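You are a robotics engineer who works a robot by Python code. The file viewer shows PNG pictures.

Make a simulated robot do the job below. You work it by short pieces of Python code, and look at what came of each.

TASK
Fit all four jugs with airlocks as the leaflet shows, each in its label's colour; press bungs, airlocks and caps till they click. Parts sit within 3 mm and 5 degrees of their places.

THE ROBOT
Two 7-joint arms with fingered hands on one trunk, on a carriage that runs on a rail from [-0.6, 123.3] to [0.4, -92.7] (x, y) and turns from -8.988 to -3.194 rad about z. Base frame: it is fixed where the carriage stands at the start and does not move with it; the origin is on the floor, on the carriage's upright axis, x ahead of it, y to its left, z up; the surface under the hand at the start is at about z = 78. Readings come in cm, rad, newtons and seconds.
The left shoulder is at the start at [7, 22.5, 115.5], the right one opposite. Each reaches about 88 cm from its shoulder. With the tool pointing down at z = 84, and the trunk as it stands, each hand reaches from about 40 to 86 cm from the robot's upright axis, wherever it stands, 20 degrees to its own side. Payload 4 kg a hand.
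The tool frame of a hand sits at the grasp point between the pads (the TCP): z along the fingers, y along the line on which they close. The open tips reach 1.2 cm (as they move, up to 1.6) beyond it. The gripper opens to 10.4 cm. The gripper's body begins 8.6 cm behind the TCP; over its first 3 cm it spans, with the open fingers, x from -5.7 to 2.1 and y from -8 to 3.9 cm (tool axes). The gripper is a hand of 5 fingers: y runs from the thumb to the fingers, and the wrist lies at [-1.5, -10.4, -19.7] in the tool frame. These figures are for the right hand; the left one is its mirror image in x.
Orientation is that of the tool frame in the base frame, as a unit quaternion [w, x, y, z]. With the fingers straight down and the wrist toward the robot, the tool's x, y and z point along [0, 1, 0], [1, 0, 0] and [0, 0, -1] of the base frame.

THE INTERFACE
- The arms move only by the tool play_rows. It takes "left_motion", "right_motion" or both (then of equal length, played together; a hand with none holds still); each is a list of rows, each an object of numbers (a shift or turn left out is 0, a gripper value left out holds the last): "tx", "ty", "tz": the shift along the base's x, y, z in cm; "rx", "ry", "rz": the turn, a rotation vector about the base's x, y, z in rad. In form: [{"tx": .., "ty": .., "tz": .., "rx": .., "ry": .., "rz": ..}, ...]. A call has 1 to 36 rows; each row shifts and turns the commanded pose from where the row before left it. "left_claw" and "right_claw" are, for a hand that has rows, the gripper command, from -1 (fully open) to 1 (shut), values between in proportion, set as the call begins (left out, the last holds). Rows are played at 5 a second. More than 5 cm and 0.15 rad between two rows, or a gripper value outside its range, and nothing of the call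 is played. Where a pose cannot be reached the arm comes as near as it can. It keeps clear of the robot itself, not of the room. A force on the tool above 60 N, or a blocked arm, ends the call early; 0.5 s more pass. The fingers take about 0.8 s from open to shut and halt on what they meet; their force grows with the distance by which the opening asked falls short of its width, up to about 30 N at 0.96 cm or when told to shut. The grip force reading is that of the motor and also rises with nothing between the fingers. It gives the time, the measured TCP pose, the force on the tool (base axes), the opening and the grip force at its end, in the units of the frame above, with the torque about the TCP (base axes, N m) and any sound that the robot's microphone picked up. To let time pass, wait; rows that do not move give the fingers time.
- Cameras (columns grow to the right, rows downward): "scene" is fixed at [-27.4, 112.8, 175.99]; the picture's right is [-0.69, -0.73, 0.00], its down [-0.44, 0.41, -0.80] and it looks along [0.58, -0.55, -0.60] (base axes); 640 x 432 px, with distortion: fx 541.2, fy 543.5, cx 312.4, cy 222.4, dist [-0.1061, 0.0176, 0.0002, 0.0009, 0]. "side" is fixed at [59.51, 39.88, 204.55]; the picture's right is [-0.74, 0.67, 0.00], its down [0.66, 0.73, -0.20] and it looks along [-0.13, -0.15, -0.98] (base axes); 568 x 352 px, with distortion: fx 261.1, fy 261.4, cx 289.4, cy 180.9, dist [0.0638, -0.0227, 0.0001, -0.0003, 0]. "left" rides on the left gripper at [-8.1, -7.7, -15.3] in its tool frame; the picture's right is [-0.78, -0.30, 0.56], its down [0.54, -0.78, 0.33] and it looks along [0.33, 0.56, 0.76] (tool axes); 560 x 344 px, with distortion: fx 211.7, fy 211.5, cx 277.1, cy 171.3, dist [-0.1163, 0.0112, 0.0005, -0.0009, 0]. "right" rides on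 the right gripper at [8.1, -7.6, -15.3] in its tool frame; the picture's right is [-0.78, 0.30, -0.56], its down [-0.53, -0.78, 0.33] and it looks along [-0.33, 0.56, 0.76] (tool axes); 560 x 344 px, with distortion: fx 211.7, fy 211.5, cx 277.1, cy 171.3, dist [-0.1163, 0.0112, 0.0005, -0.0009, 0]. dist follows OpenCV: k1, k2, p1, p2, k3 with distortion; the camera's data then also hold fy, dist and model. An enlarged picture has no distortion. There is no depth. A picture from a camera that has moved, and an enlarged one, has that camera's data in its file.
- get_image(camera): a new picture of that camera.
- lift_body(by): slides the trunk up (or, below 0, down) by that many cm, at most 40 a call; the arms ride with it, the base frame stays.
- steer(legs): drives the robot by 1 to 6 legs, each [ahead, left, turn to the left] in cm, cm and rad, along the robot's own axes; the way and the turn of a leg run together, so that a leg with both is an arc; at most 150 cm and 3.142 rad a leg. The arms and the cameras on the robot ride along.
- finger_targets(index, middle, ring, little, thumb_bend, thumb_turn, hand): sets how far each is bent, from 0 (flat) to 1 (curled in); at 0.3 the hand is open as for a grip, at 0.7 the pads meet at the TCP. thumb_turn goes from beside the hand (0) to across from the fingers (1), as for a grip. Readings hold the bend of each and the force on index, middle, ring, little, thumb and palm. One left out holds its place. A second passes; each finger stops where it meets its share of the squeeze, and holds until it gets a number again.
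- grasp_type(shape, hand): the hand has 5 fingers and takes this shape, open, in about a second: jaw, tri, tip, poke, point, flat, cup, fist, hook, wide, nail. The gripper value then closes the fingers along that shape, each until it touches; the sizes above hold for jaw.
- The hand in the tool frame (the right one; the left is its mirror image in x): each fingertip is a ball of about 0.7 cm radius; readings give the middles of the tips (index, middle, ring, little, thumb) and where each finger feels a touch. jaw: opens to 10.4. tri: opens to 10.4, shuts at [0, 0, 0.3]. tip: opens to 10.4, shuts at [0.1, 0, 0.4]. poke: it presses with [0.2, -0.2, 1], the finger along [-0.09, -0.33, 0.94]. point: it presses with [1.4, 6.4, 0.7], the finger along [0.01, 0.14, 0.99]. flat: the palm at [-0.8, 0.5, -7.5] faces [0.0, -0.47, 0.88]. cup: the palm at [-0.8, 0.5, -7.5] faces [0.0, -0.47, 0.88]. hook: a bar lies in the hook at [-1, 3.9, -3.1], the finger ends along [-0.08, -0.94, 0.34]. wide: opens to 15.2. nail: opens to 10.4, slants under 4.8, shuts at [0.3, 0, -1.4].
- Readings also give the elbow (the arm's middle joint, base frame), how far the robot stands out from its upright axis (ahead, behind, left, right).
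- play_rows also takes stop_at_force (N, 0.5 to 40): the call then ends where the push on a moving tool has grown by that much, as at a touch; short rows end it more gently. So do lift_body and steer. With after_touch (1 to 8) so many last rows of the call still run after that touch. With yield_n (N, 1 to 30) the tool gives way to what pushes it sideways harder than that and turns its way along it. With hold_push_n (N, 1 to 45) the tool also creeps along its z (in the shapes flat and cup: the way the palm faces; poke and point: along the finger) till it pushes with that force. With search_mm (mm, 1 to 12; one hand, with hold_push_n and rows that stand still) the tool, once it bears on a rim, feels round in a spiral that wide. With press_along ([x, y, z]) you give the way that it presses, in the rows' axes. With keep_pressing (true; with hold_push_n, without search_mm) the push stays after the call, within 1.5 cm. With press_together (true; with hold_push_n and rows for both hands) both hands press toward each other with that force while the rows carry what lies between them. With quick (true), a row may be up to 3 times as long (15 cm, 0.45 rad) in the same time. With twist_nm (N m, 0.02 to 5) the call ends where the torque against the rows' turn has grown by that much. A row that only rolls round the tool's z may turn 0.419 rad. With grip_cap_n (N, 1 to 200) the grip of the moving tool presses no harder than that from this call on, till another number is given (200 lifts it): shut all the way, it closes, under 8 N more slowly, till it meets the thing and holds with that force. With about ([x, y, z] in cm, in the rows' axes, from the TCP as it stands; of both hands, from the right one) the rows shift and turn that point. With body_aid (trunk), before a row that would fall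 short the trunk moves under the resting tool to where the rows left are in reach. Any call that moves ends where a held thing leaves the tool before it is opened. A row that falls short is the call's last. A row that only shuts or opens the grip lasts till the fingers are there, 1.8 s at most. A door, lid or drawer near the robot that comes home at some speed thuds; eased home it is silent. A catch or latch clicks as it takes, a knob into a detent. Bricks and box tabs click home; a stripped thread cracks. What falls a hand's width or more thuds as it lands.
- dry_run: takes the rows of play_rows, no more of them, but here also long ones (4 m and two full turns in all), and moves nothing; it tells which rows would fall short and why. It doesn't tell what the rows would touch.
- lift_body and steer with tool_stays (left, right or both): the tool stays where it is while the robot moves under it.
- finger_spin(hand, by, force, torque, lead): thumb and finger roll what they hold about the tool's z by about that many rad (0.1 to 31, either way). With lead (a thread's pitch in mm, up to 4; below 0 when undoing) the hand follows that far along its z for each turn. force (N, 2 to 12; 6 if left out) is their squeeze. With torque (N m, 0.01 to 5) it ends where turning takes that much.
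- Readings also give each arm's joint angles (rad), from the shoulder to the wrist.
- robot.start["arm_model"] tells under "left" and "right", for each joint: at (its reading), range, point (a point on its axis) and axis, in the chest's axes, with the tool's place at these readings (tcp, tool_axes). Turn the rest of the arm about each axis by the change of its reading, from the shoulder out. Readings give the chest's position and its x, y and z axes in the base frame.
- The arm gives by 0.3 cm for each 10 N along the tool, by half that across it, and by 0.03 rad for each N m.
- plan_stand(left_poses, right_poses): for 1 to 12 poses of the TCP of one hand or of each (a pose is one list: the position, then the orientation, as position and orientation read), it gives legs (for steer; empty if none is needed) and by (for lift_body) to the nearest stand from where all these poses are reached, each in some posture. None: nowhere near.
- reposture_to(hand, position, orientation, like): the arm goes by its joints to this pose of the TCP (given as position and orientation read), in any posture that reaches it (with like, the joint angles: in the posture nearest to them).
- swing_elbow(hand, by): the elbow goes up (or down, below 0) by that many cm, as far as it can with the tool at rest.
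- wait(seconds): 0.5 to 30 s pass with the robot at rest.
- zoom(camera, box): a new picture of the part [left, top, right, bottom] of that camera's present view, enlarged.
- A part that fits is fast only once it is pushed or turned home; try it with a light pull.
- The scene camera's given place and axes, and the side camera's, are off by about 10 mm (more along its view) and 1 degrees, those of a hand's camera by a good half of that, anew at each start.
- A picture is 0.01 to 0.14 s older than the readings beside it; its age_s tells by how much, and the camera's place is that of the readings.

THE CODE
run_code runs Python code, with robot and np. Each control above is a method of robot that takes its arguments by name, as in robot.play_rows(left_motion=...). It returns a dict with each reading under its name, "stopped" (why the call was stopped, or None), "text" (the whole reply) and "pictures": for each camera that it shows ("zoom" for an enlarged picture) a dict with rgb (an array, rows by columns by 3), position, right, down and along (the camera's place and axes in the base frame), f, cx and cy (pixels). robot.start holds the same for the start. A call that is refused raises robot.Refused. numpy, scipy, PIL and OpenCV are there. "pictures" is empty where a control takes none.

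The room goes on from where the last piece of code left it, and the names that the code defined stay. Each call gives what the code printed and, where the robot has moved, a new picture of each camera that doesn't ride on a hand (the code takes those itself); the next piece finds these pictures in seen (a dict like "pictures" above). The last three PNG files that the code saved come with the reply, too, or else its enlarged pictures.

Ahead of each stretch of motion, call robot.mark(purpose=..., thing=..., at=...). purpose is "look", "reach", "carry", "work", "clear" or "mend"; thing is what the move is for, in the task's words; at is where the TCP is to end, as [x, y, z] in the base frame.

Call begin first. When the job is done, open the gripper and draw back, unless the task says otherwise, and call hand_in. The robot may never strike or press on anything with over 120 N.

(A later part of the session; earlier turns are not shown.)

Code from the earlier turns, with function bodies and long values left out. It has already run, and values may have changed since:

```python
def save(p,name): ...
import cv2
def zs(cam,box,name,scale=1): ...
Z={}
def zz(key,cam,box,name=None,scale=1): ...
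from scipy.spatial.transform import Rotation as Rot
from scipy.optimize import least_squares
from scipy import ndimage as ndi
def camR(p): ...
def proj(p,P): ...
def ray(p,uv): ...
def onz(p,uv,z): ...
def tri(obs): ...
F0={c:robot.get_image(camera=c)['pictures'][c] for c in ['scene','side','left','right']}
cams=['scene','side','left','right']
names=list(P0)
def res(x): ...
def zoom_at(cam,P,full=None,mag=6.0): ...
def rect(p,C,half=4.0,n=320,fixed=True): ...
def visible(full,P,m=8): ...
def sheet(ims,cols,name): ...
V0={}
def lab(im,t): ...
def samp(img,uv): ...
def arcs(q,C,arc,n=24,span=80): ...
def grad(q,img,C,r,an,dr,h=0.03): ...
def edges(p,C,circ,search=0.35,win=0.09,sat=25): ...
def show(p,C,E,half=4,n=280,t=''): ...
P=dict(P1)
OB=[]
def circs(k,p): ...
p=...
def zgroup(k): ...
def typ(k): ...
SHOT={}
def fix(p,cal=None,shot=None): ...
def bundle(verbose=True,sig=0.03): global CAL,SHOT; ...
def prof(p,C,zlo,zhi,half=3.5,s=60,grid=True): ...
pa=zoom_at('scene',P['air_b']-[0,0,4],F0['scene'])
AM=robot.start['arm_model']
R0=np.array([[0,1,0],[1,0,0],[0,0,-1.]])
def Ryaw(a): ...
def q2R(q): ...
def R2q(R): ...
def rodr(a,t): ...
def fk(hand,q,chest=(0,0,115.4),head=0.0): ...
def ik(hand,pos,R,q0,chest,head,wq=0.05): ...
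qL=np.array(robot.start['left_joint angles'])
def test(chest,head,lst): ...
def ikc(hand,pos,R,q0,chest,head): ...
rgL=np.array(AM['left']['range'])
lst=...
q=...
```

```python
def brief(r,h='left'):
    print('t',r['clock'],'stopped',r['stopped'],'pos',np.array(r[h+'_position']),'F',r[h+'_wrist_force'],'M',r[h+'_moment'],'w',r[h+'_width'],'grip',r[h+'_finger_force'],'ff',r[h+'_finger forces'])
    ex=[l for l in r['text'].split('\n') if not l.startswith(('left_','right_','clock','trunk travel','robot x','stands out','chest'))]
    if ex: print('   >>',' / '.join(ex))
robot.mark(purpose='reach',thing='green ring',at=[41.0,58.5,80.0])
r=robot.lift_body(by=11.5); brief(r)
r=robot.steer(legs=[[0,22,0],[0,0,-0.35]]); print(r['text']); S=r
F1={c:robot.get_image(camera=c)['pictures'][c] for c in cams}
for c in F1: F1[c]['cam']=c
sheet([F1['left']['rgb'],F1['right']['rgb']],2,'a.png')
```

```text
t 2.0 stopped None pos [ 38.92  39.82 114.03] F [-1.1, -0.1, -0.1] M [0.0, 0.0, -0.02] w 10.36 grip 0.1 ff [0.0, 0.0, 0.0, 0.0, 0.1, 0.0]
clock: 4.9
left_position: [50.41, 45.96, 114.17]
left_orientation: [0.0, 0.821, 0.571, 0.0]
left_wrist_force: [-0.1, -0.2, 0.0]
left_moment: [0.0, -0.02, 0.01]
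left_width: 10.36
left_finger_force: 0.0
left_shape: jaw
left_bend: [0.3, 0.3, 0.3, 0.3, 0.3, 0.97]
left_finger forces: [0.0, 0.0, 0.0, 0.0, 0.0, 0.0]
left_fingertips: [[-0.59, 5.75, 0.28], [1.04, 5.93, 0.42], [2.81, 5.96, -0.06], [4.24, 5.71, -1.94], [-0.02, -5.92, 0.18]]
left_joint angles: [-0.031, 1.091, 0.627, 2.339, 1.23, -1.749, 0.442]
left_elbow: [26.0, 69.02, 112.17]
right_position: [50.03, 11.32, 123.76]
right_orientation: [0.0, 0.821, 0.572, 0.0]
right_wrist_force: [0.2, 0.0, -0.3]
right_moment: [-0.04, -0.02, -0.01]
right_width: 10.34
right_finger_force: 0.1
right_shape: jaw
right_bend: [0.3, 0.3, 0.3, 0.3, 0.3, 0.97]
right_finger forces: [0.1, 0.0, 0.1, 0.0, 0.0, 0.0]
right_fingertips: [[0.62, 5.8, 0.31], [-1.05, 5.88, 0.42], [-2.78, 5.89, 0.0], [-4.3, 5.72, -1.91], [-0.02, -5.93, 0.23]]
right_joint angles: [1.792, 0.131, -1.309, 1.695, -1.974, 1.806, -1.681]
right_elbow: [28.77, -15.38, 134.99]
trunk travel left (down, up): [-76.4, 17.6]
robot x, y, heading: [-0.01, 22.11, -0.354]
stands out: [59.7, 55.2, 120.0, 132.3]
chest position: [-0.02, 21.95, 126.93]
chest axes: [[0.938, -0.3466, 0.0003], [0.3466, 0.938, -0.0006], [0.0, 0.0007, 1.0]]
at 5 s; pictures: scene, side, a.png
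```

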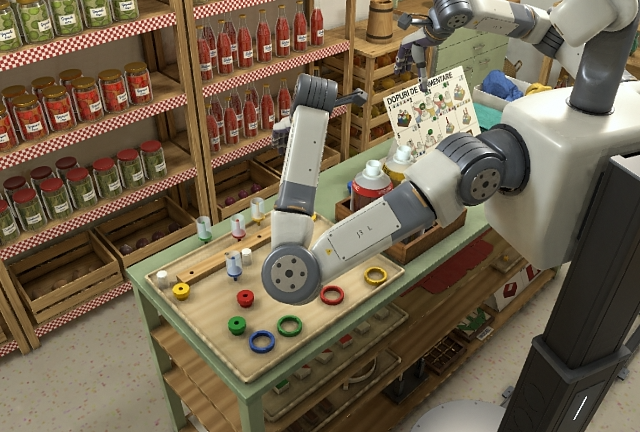

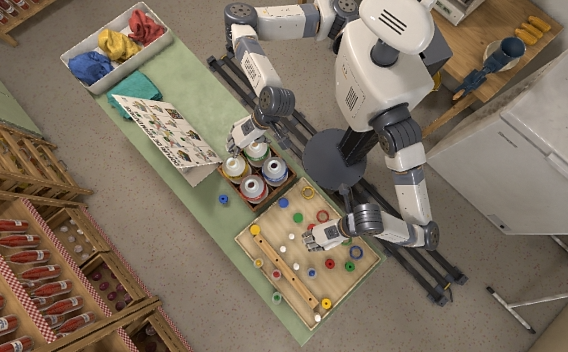

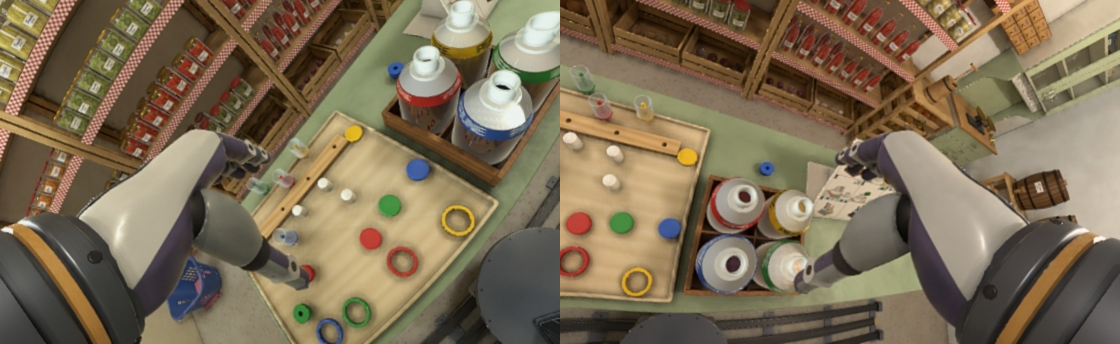

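```python
def shoot(cam,shot,ks,search=0.6,n=200,full=None):
    full=full or robot.get_image(camera=cam)['pictures'][cam]; full['cam']=cam; out=[]
    for k in ks:
        if not visible(full,P[k]): continue
        p=zoom_at(cam,P[k],full); p['shot']=shot
        E,C2=edges(p,P[k],circs(k,p),search); out.append(dict(k=k,p=p,E=E,shot=shot,d=C2-P[k]))
    return out
def shows(L,name,cols=7,n=200,half=4):
    sheet([show(o['p'],P[o['k']],o['E'],half=half,n=n,t='%d %s %s'%(i,o['k'],o['shot'])) for i,o in enumerate(L)],cols,name)
NEW=shoot('left','left1',names,0.8)+shoot('right','right1',names,0.8)+shoot('side','side0',['neck_y','neck_g','ring_r'])+shoot('scene','scene0',['neck_r','neck_y'])
shows(NEW,'a.png')
zs('scene',[385,62,485,130],'b.png',2);
```

```text
at 5 s; pictures: a.png, b.png
```

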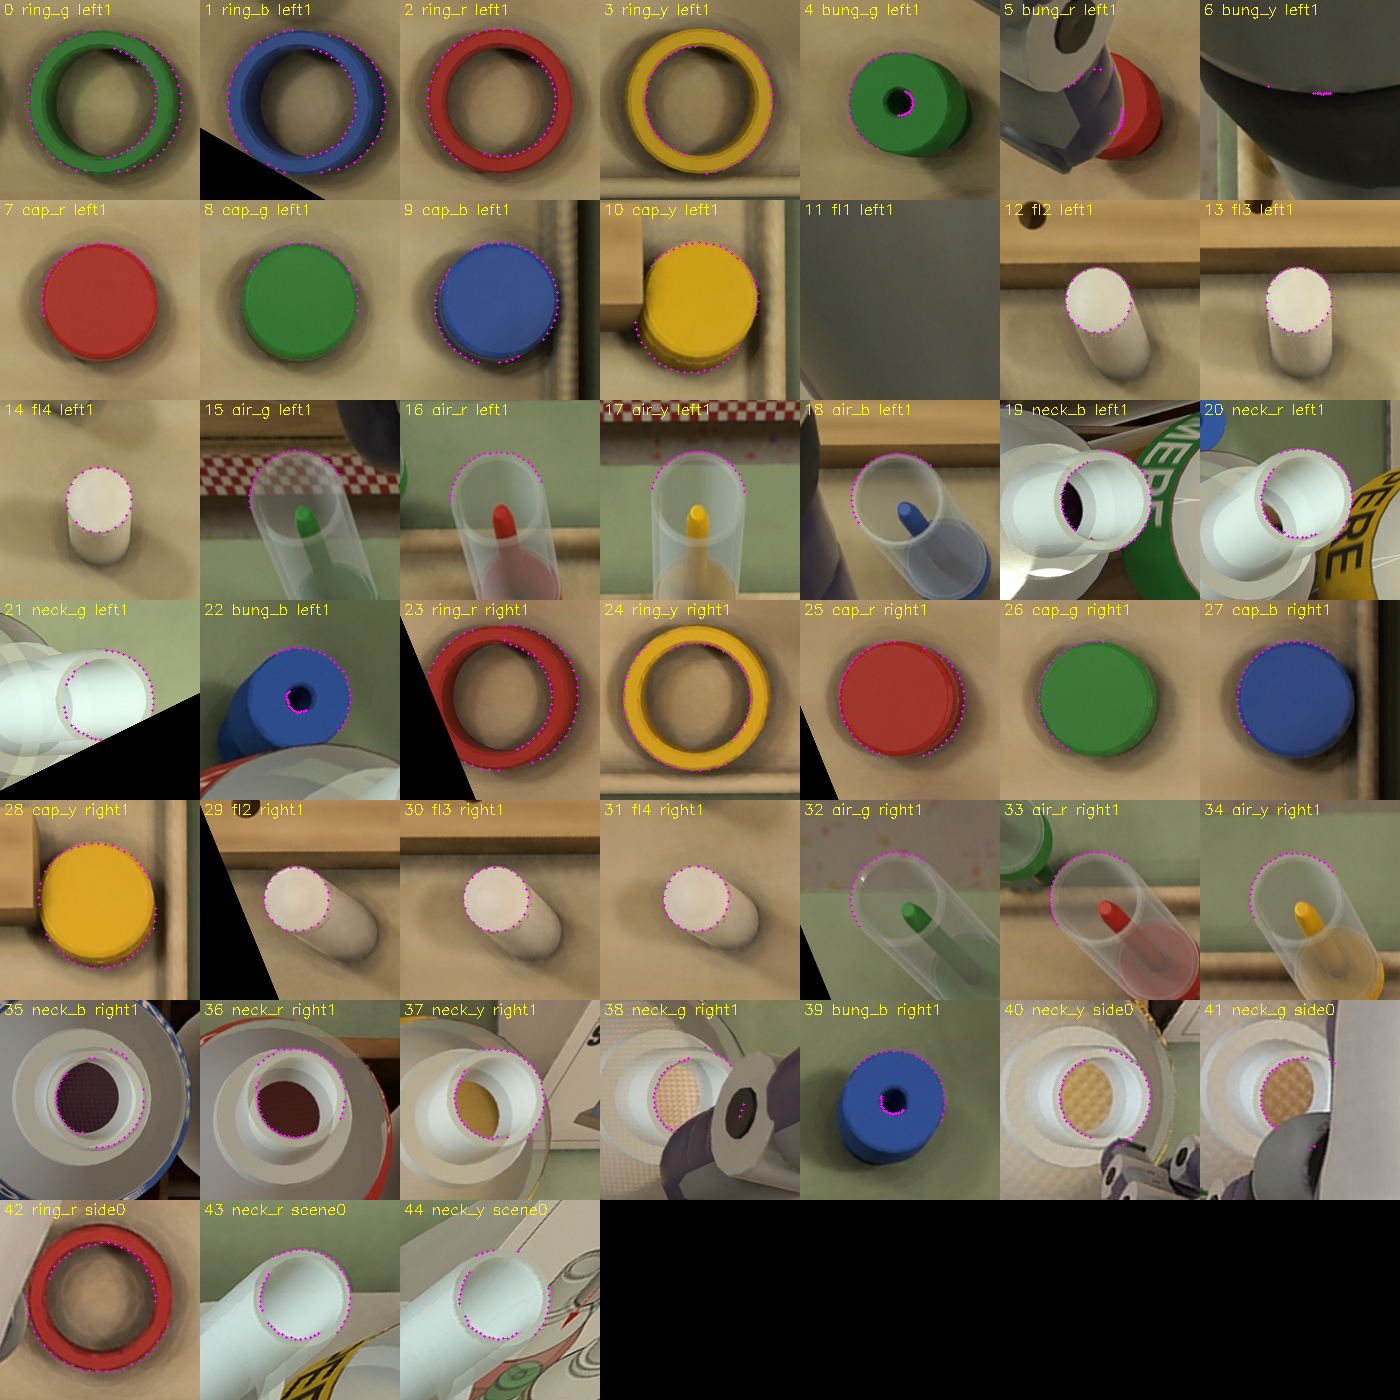

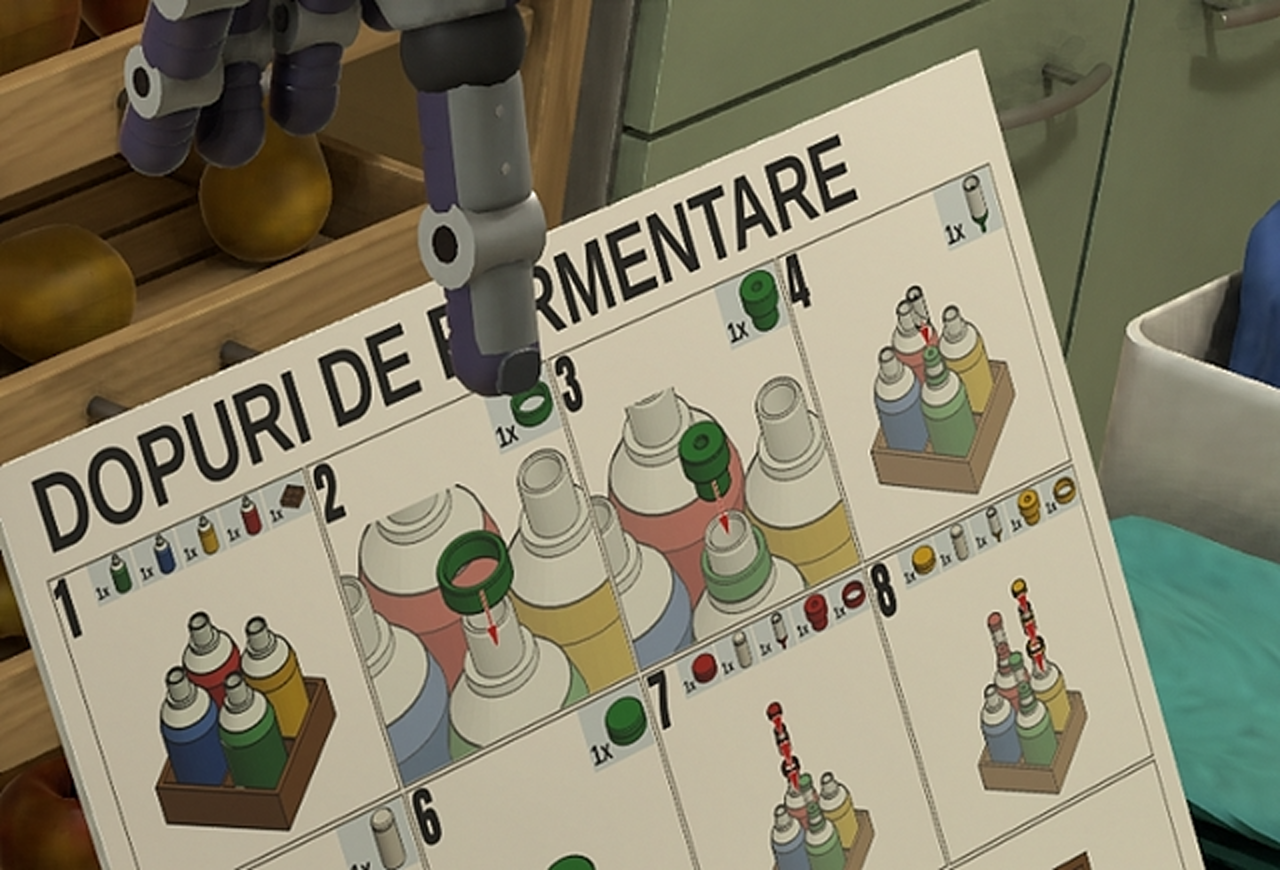

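```python
OB+=[o for i,o in enumerate(NEW) if i not in (5,6,11,35,38,41)]
SSIG=np.array([.05,.05,.05,.0015,.0015,.0015])
sd=bundle(); print({k:v.round(3) for k,v in SHOT.items()})
def state():
    return S
def pose(r,h='left'): return np.array(r[h+'_position'],float),q2R(r[h+'_orientation'])
def cam_at(hand,pos,R):
    f=F1[hand]; p0,Rr=pose(S1,hand); q=dict(f)
    q['position']=pos+R@(Rr.T@(f['position']-p0)); M=camR(f)@Rr@R.T; q['right'],q['down'],q['along']=M; return q
S1=S
chest=np.array(S['chest position']); head=-0.354
for pos,yaw,tilt in [((38,-24,105),1.1,0.2),((40,-24,105),1.25,0.25),((40,-22,108),1.2,0.1),((36,-20,108),1.0,0.1)]:
    R=Ryaw(yaw); R=Rot.from_rotvec(R[:,0]*-tilt).as_matrix()@R
    c=cam_at('right',np.array(pos,float),R)
    q,e=ikc('right',np.array(pos,float),R,np.array(S['right_joint angles']),chest,head)
    print(pos,yaw,tilt,'z',R[:,2],'cam',c['position'],'ik',q,round(e,2),'elbow',fk('right',q,chest,head)[2][3])
    print('   ',[proj(c,[P[k]+[0,0,-3],P[k]+[0,0,13]]).round(0).tolist() for k in ['neck_g','neck_r','neck_y','neck_b']])
```

```text
scene [-0.29 -0.14  3.01] [-0.26 -0.98 -0.87] sd [0.48 0.3  0.54] [0.03 0.17 0.13]
side [0.38 0.48 0.89] [ 0.51 -0.02 -0.07] sd [0.19 0.21 0.43] [0.07 0.07 0.21]
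left [-0.02 -0.   -0.06] [-0.37 -0.05  0.07] sd [0.22 0.19 0.28] [0.14 0.1  0.17]
right [ 0.18 -0.18  0.05] [-0.42  0.72 -0.26] sd [0.21 0.17 0.28] [0.14 0.1  0.17]
air_b [62.66 58.34 87.14] sd [0.21 0.21 0.36]
air_g [80.42 55.67 86.54] sd [0.23 0.23 0.36]
air_r [74.38 48.56 87.14] sd [0.2  0.2  0.36]
air_y [77.03 39.8  87.14] sd [0.19 0.19 0.36]
bung_b [71.22  6.6  81.09] sd [0.17 0.16 0.37]
bung_g [48.33 68.02 81.7 ] sd [0.24 0.24 0.36]
bung_r [54.05 61.37 81.7 ] sd [0.22 0.22 0.36]
bung_y [66.47 71.82 81.7 ] sd [0.26 0.26 0.36]
cap_b [51.28 27.05 80.03] sd [0.15 0.14 0.37]
cap_g [50.92 36.92 80.03] sd [0.17 0.16 0.37]
cap_r [49.28 45.09 80.03] sd [0.18 0.18 0.37]
cap_y [69.41 27.47 80.03] sd [0.16 0.16 0.37]
fl1 [73.05 73.17 82.77] sd [0.26 0.27 0.36]
fl2 [65.99 52.08 82.77] sd [0.2  0.2  0.36]
fl3 [65.45 42.61 82.77] sd [0.18 0.18 0.36]
fl4 [58.88 41.07 82.77] sd [0.17 0.17 0.36]
neck_b [44.88 14.27 97.79] sd [0.15 0.14 0.34]
neck_g [44.7   1.72 97.79] sd [0.16 0.15 0.34]
neck_r [57.42 14.14 97.79] sd [0.15 0.14 0.34]
neck_y [57.26  1.58 97.79] sd [0.16 0.15 0.34]
ring_b [41.67 66.08 80.07] sd [0.24 0.24 0.37]
ring_g [41.12 58.4  80.07] sd [0.22 0.22 0.37]
ring_r [41.8  44.14 80.07] sd [0.19 0.18 0.37]
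ring_y [39.3  31.17 80.07] sd [0.17 0.16 0.37]
{'ring': {'o': [-0.08, 2.891], 'i': [-0.08, 2.203], 'b': [-1.102, 2.891]}, 'cap': {'o': [-0.08, 2.3], 'b': [-1.206, 2.3]}, 'bung': {'o': [-0.08, 2.036], 'h': [-0.05, 0.53]}, 'fl': {'o': [0.0, 1.294]}, 'air': {'o': [0.0, 1.877]}, 'neck': {'o': [0.0, 2.002], 'i': [0.0, 1.571]}}
median abs 0.011 poor: []
{'left0': array([ 0.02,  0.01, -0.07,  0.  , -0.  , -0.  ]), 'left1': array([-0.02, -0.01,  0.07, -0.  ,  0.  ,  0.  ]), 'right0': array([-0.04, -0.05,  0.04, -0.  , -0.  ,  0.  ]), 'right1': array([ 0.05,  0.05, -0.04,  0.  ,  0.  , -0.  ])}
(38, -24, 105) 1.1 0.2 z [ 0.09  0.18 -0.98] cam [ 25.92 -29.56 118.42] ik [ 2.09  1.08 -2.55  2.12 -2.12  0.15 -2.98] 17.68 elbow [  3.17 -34.62 133.87]
    [[[248.0, 107.0], [302.0, 40.0]], [[283.0, 91.0], [328.0, 42.0]], [[294.0, 126.0], [349.0, 76.0]], [[242.0, 70.0], [285.0, 7.0]]]
(40, -24, 105) 1.25 0.25 z [ 0.08  0.23 -0.97] cam [ 28.68 -31.93 117.89] ik [ 1.76  0.72 -2.55  0.92 -2.84 -1.45 -2.07] 9.79 elbow [ 15.84 -30.85 130.24]
    [[[252.0, 119.0], [306.0, 55.0]], [[290.0, 109.0], [335.0, 63.0]], [[298.0, 143.0], [353.0, 94.0]], [[251.0, 86.0], [295.0, 28.0]]]
(40, -22, 108) 1.2 0.1 z [ 0.04  0.09 -1.  ] cam [ 29.04 -27.45 122.4 ] ik [ 2.2   0.94 -2.55  2.16 -2.02  0.27 -2.98] 18.76 elbow [  6.23 -32.94 137.9 ]
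    [[[251.0, 116.0], [305.0, 54.0]], [[294.0, 98.0], [342.0, 52.0]], [[299.0, 137.0], [357.0, 91.0]], [[252.0, 76.0], [297.0, 16.0]]]
(36, -20, 108) 1.0 0.1 z [ 0.05  0.08 -1.  ] cam [ 24.18 -23.16 122.4 ] ik [ 2.29  1.05 -2.55  2.26 -1.87  0.41 -2.98] 14.19 elbow [  2.31 -33.79 137.39]
    [[[249.0, 118.0], [303.0, 55.0]], [[284.0, 89.0], [330.0, 39.0]], [[296.0, 129.0], [352.0, 83.0]], [[240.0, 72.0], [284.0, 9.0]]]
at 5 s; pictures: none, as the robot has not moved
```

```python
def mkrows(p0,Ra,way,vmax=4.0,wmax=0.13,ease=True):
    """way: list of (pos,R). Smooth rows through the way points (corners rounded)."""
    Ps=[np.array(p0,float)]+[np.array(w[0],float) for w in way]; Rs=[Ra]+[w[1] for w in way]
    dense=[];rv=[]
    for i in range(len(way)):
        d=Rot.from_matrix(Rs[i+1]@Rs[i].T).as_rotvec(); L=max(np.linalg.norm(Ps[i+1]-Ps[i])/vmax,np.linalg.norm(d)/wmax,1e-3)
        m=max(int(L*40),1)
        for s in np.arange(1,m+1)/m:
            dense.append(Ps[i]+(Ps[i+1]-Ps[i])*s); rv.append((Rot.from_rotvec(d*s)*Rot.from_matrix(Rs[i]@Ra.T)).as_rotvec())
    D=np.c_[np.array([Ps[0]]+dense),np.array([np.zeros(3)]+rv)]
    return D
def torows(D,n=None,smooth=25,ease=1.5):
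    pad=60; T=len(D)-1
    if T>50 and smooth:
        E=np.r_[2*D[0]-D[pad:0:-1] if T>=pad else np.zeros((0,6)),D,2*D[-1]-D[-2:-pad-2:-1] if T>=pad else np.zeros((0,6))]
        if T>=pad: D=ndi.gaussian_filter1d(E,smooth,axis=0,truncate=2.3)[pad:-pad]
    n=n or max(1,int(np.ceil(T/40+(ease if T>40 else 0))))
    v=np.ones(n); k=min(2,n//2)
    for i in range(k): v[i]=v[-1-i]=(i+1)/(k+1)
    s=np.r_[0,np.cumsum(v)]/v.sum()*T
    X=np.array([np.interp(s,np.arange(T+1),D[:,j]) for j in range(6)]).T
    rows=[]
    for a,b in zip(X[:-1],X[1:]):
        w=(Rot.from_rotvec(b[3:])*Rot.from_rotvec(a[3:]).inv()).as_rotvec(); t=b[:3]-a[:3]
        rows.append(dict(zip(['tx','ty','tz','rx','ry','rz'],[float(round(x,4)) for x in np.r_[t,w]])))
    return rows
pR,RR=pose(S,'right')
qm=np.array([-0.03,1.09,-0.63,2.34,-1.23,1.75,-0.44])
for pos,yaw,tilt in [((38,-24,105),1.1,0.2),((38,-24,106),0.9,0.1),((42,-24,106),1.2,0.1)]:
    R=Ryaw(yaw); R=Rot.from_rotvec(R[:,0]*-tilt).as_matrix()@R
    q,e=ikc('right',np.array(pos,float),R,qm,chest,head); print(pos,q,round(e,2),fk('right',q,chest,head)[2][3])
    rows=torows(mkrows(pR,RR,[(pos,R)])); d=robot.dry_run(right_motion=rows); print(len(rows),d['text'][:600])
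```

```text
(38, -24, 105) [-0.88  2.22  0.36  1.56 -0.06  0.95  1.31] 0.0 [  5.86 -32.69 138.82]
13 right hand would fall short: row 8, 9, 10, 11, 12, 13 (row 8: joint 7 at its end (1 is at the shoulder); short by 0.9 cm and 0.07 rad; another posture of the arm reaches the last pose; with body_aid the robot looks for a place from which the rows are in reach)
right fingertips at the last pose, as now bent (base frame): [[40.1, -18.6, 105.8], [41.6, -19.3, 105.7], [43.1, -20.1, 106.1], [44.2, -21.3, 107.9], [35.4, -29.1, 103.6]]
(38, -24, 106) [-0.76  2.18  0.33  1.7  -0.24  0.75  1.64] 0.0 [  3.55 -32.59 140.17]
12 right hand would fall short: row 8, 9, 10, 11, 12 (row 8: joint 7 at its end (1 is at the shoulder); short by 1.4 cm and 0.052 rad; another posture of the arm reaches the last pose; with body_aid the robot looks for a place from which the rows are in reach)
right fingertips at the last pose, as now bent (base frame): [[41.1, -19.1, 106.2], [42.5, -20.0, 106.1], [43.8, -21.1, 106.5], [44.8, -22.4, 108.4], [34.3, -28.6, 105.2]]
(42, -24, 106) [-0.99  2.34  0.5   1.4  -0.15  1.05  1.39] 0.0 [ 10.58 -31.23 138.78]
14 right hand would fall short: row 9, 10, 11, 12, 13, 14 (row 9: joint 7 at its end (1 is at the shoulder); short by 3.6 cm and 0.157 rad; another posture of the arm reaches the last pose; with body_aid the robot looks for a place from which the rows are in reach)
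right fingertips at the last pose, as now bent (base frame): [[43.5, -18.3, 106.3], [45.1, -18.9, 106.2], [46.7, -19.5, 106.6], [47.9, -20.4, 108.4], [39.8, -29.4, 105.2]]
at 5 s; pictures: scene, side
```

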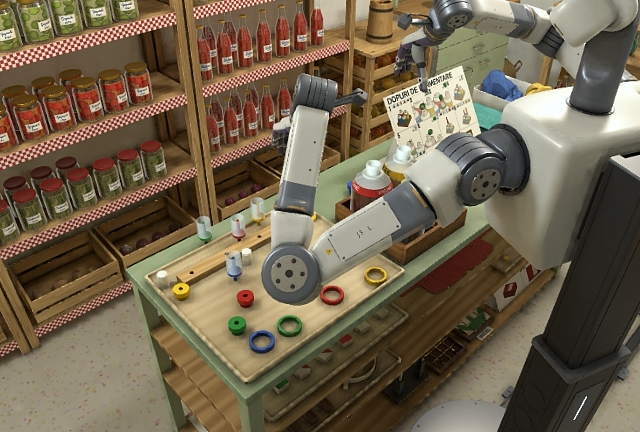

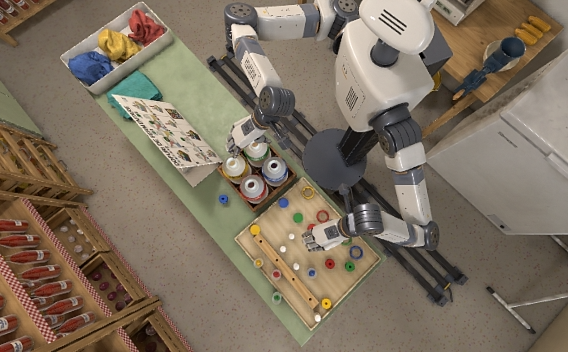

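```python
rgR=np.array(AM['right']['range']); q0=np.array(S['right_joint angles'])
TP=np.array([P[k]+[0,0,dz] for k in ['neck_g','neck_r','neck_y','neck_b'] for dz in(-3,12)]); JC=np.array([51,8,102.])
def fpark(q):
    p,R,J=fk('right',q,chest,head); c=cam_at('right',p,R); d=(TP-c['position'])@camR(c).T
    u=277+211*np.arctan2(d[:,0],d[:,2])*1.08; v=171+211*np.arctan2(d[:,1],d[:,2])*1.05; h=lambda x:np.maximum(x,0)
    w=JC-c['position']; el=np.arctan2(-w[2],np.hypot(w[0],w[1])); tips=np.array([p+R@t for t in [(0,7,0),(0,-7,0),(-5,7,-2)]])
    return np.r_[h(u-245)*.1,h(60-u)*.1,h(30-v)*.1,h(v-290)*.1,(np.linalg.norm(w)-38)*.15,(el-0.42)*5,h(tips[:,1]+17),h(tips[:,0]-50),h(98-tips[:,2]),h(J[5][1]+22),h(28-p[0]),
        (q-q0)*0.5,h(0.3-(q-rgR[:,0]))*10,h(0.3-(rgR[:,1]-q))*10]
best=[]
rs=np.random.RandomState(0)
for i in range(12):
    s=least_squares(fpark,np.clip(q0+rs.randn(7)*0.6*(i>0),rgR[:,0]+.1,rgR[:,1]-.1),max_nfev=80); best.append((s.cost,s.x))
best.sort(key=lambda a:a[0])
for cst,q in best[:3]:
    p,R,J=fk('right',q,chest,head); c=cam_at('right',p,R); print(round(cst,2),q,'tcp',p,'z',R[:,2],'y',R[:,1],'cam',c['position'],'elbow',J[3],'wrist',J[5]); print(proj(c,TP).round(0).tolist())
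pPark,RPark,_=fk('right',best[0][1],chest,head)
rows=torows(mkrows(pR,RR,[(pPark,RPark)])); d=robot.dry_run(right_motion=rows); print(len(rows),d['text'][:600])
```

```text
0.23 [ 1.25  0.72 -1.14  1.07 -1.28  1.71 -2.01] tcp [ 46.15 -18.73 104.75] z [-0.28  0.9  -0.34] y [ 0.29 -0.25 -0.92] cam [ 55.7  -27.6  118.43] elbow [ 15.43 -30.25 119.25] wrist [ 47.19 -34.38 120.7 ]
[[195.0, 206.0], [132.0, 281.0], [113.0, 169.0], [35.0, 221.0], [149.0, 144.0], [55.0, 203.0], [155.0, 219.0], [95.0, 281.0]]
0.25 [ 1.13  0.78 -0.98  1.2  -1.33  1.71 -1.95] tcp [ 44.15 -18.66 104.9 ] z [-0.25  0.91 -0.33] y [ 0.32 -0.25 -0.92] cam [ 53.09 -27.95 118.72] elbow [ 12.69 -31.09 117.22] wrist [ 44.37 -34.56 120.63]
[[193.0, 198.0], [125.0, 269.0], [114.0, 162.0], [35.0, 209.0], [148.0, 136.0], [51.0, 186.0], [154.0, 213.0], [92.0, 271.0]]
0.54 [ 0.67  0.68 -0.28  1.51 -1.76  1.63 -2.32] tcp [ 44.44 -19.27 103.8 ] z [-0.12  0.82 -0.56] y [ 0.79 -0.26 -0.55] cam [ 45.16 -25.68 121.56] elbow [  8.63 -27.5  107.18] wrist [ 37.56 -33.54 119.59]
[[178.0, 223.0], [76.0, 238.0], [126.0, 164.0], [37.0, 153.0], [171.0, 149.0], [75.0, 127.0], [130.0, 228.0], [37.0, 241.0]]
13 every row is in reach
right fingertips at the last pose, as now bent (base frame): [[48.3, -19.7, 99.4], [46.7, -20.2, 98.9], [45.3, -21.2, 98.7], [44.4, -23.4, 99.3], [44.3, -17.0, 110.1]]
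at 5 s; pictures: scene, side
```

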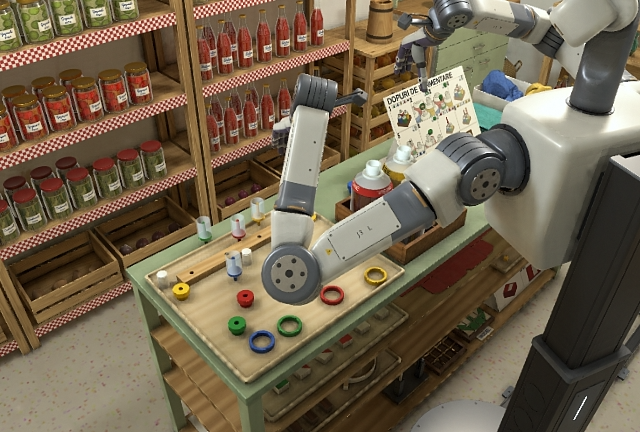

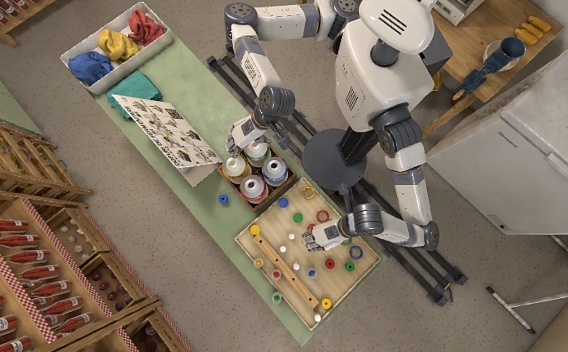

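```python
def claw(w): return float(np.clip(1-2*w/10.4,-1,1))
robot.mark(purpose='reach',thing='green ring',at=[41.1,58.4,80.0])
S=robot.grasp_type(shape='tri',hand='left'); print(S['left_fingertips'],S['left_bend'],S['left_width'])
pL,RL=pose(S)
DL=mkrows(pL,RL,[(P['ring_g']+[0,0,13],Ryaw(-0.35)),(P['ring_g']+[0,0,4.5],Ryaw(-0.35))]); DR=mkrows(pR,RR,[(pPark,RPark)])
rl=torows(DL,n=14); rr=torows(DR,n=14)
d=robot.dry_run(left_motion=rl,right_motion=rr); print(d['text'][:200])
if 'every row' in d['text']:
    S=robot.play_rows(left_motion=rl,right_motion=rr,left_claw=claw(7.2)); print(S['text'])
    F2={c:robot.get_image(camera=c)['pictures'][c] for c in ['left','right']}
    sheet([cv2.resize(F2[c]['rgb'],None,fx=2,fy=2) for c in F2],1,'a.png')
```

```text
[[-0.9, 5.77, 0.3], [0.94, 5.86, 0.4], [2.46, -0.66, -5.04], [3.71, -0.9, -5.63], [-0.02, -5.92, 0.18]] [0.31, 0.3, 0.92, 0.92, 0.3, 0.97] 10.21
every row is in reach
left fingertips at the last pose, as now bent (base frame): [[46.2, 55.5, 84.4], [46.9, 57.2, 84.3], [41.3, 61.0, 89.8], [41.5, 62.2, 90.3], [35.5, 60.4, 84.5]]
right fingertips 
clock: 9.3
left_position: [41.13, 58.29, 84.69]
left_orientation: [0.0, 0.822, 0.57, 0.0]
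left_wrist_force: [0.3, 0.4, -0.9]
left_moment: [-0.03, -0.03, 0.01]
left_width: 7.13
left_finger_force: 0.1
left_shape: tri
left_bend: [0.42, 0.42, 0.95, 0.96, 0.43, 0.99]
left_finger forces: [0.0, 0.0, 0.0, 0.0, 0.0, 0.0]
left_fingertips: [[-0.86, 4.33, 0.4], [0.91, 4.32, 0.45], [2.45, -0.75, -5.54], [3.61, -0.86, -6.18], [-0.01, -4.36, 0.25]]
left_joint angles: [-0.627, 0.257, 0.859, 2.094, 0.97, -1.213, -0.574]
left_elbow: [1.25, 56.25, 100.05]
right_position: [46.12, -18.85, 104.7]
right_orientation: [-0.576, 0.79, 0.208, -0.027]
right_wrist_force: [-0.6, -0.1, 0.6]
right_moment: [0.02, 0.01, 0.02]
right_width: 10.36
right_finger_force: 0.0
right_shape: jaw
right_bend: [0.3, 0.3, 0.3, 0.3, 0.3, 0.97]
right_finger forces: [0.1, 0.1, 0.0, 0.0, 0.1, 0.1]
right_fingertips: [[0.62, 5.8, 0.31], [-1.05, 5.88, 0.42], [-2.78, 5.89, 0.0], [-4.3, 5.72, -1.91], [-0.02, -5.93, 0.23]]
right_joint angles: [1.253, 0.723, -1.15, 1.065, -1.272, 1.709, -2.012]
right_elbow: [15.36, -30.18, 119.15]
left joints allow a turn about the tool's z of: [3.491, -1.047]
right joints allow a turn about the tool's z of: [0.698, -1.047]
trunk travel left (down, up): [-76.4, 17.6]
robot x, y, heading: [-0.01, 22.1, -0.354]
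stands out: [69.2, 55.2, 120.0, 132.3]
chest position: [-0.03, 21.89, 126.95]
chest axes: [[0.9378, -0.3471, 0.0], [0.3471, 0.9378, -0.0001], [0.0, 0.0001, 1.0]]
at 9 s; pictures: scene, side, a.png
```

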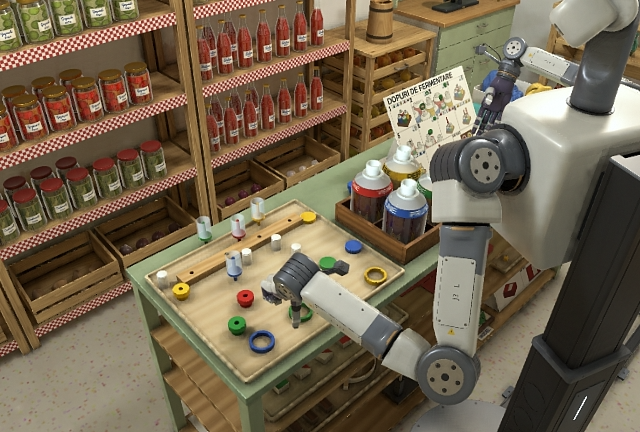

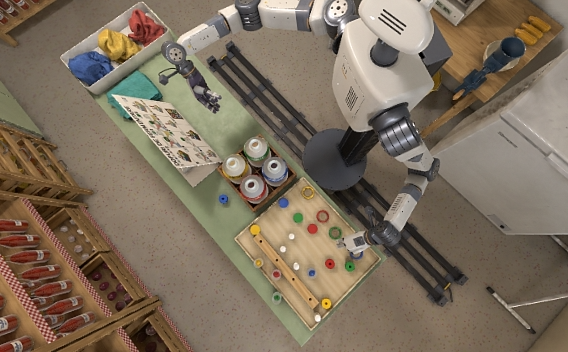

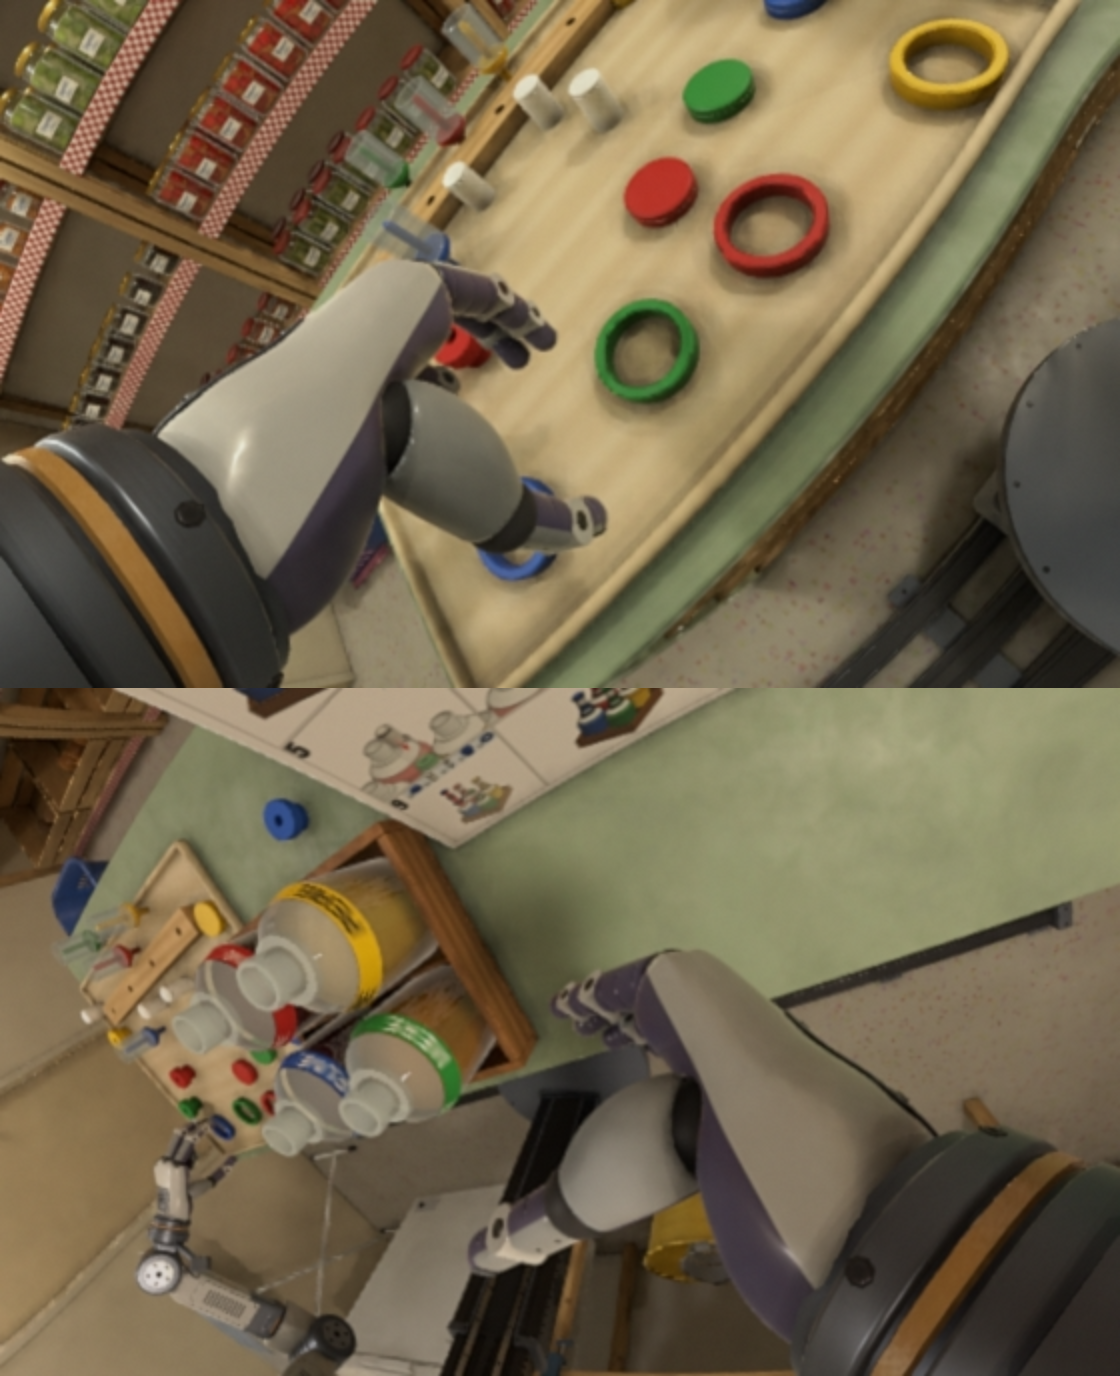

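```python
NEW=shoot('left','left2',['ring_g','ring_r','ring_y','cap_r','cap_g','fl2','fl3','fl4','air_y','air_r'],0.6)+shoot('right','right2',['neck_g','neck_r','neck_y','neck_b','bung_b','cap_y','cap_r','ring_g','bung_r','bung_g'],0.9)+shoot('side','side0',['neck_y','neck_g'])+shoot('scene','scene0',['neck_b'])
shows(NEW,'a.png',cols=6,n=240)
```

```text
at 9 s; pictures: a.png
```

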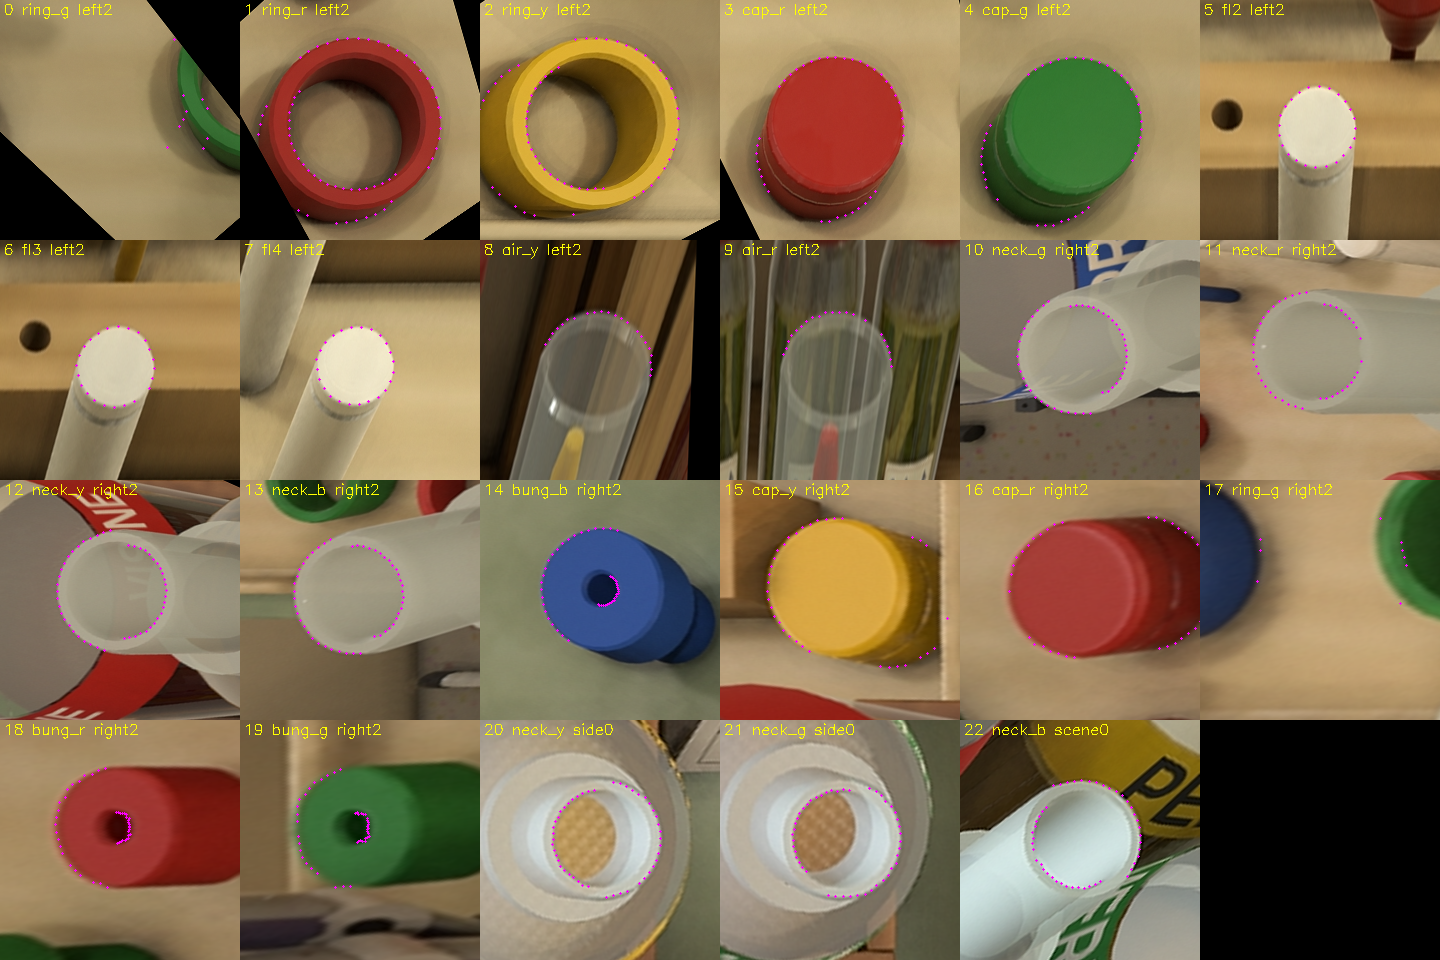

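```python
OB+=[o for i,o in enumerate(NEW) if i not in (0,17)]
def retire(k):
    n=k+'@%d'%len([1 for a in P if a.startswith(k+'@')]); P[n]=P[k].copy()
    for o in OB:
        if o['k']==k: o['k']=n
def zgroup(k):
    b=k.split('@')[0]
    if b in ('bung_b','air_g') or '#' in b: return b
    return typ(k)
retire('ring_g')
fl=robot.get_image(camera='left')['pictures']['left']; fl['cam']='left'
P['ring_g']=onz(fix(fl),(646/2,347/2),P['ring_g'][2])[0]; print(P['ring_g'])
NEW=shoot('left','left2',['ring_g'],0.6)+shoot('right','right2',['ring_g'],0.9)
shows(NEW,'a.png',cols=6,n=240)
zs('scene',[140,185,400,385],'b.png',2); zs('side',[205,125,385,335],'c.png',2);
```

```text
[42.44 53.44 80.07]
at 9 s; pictures: a.png, b.png, c.png
```

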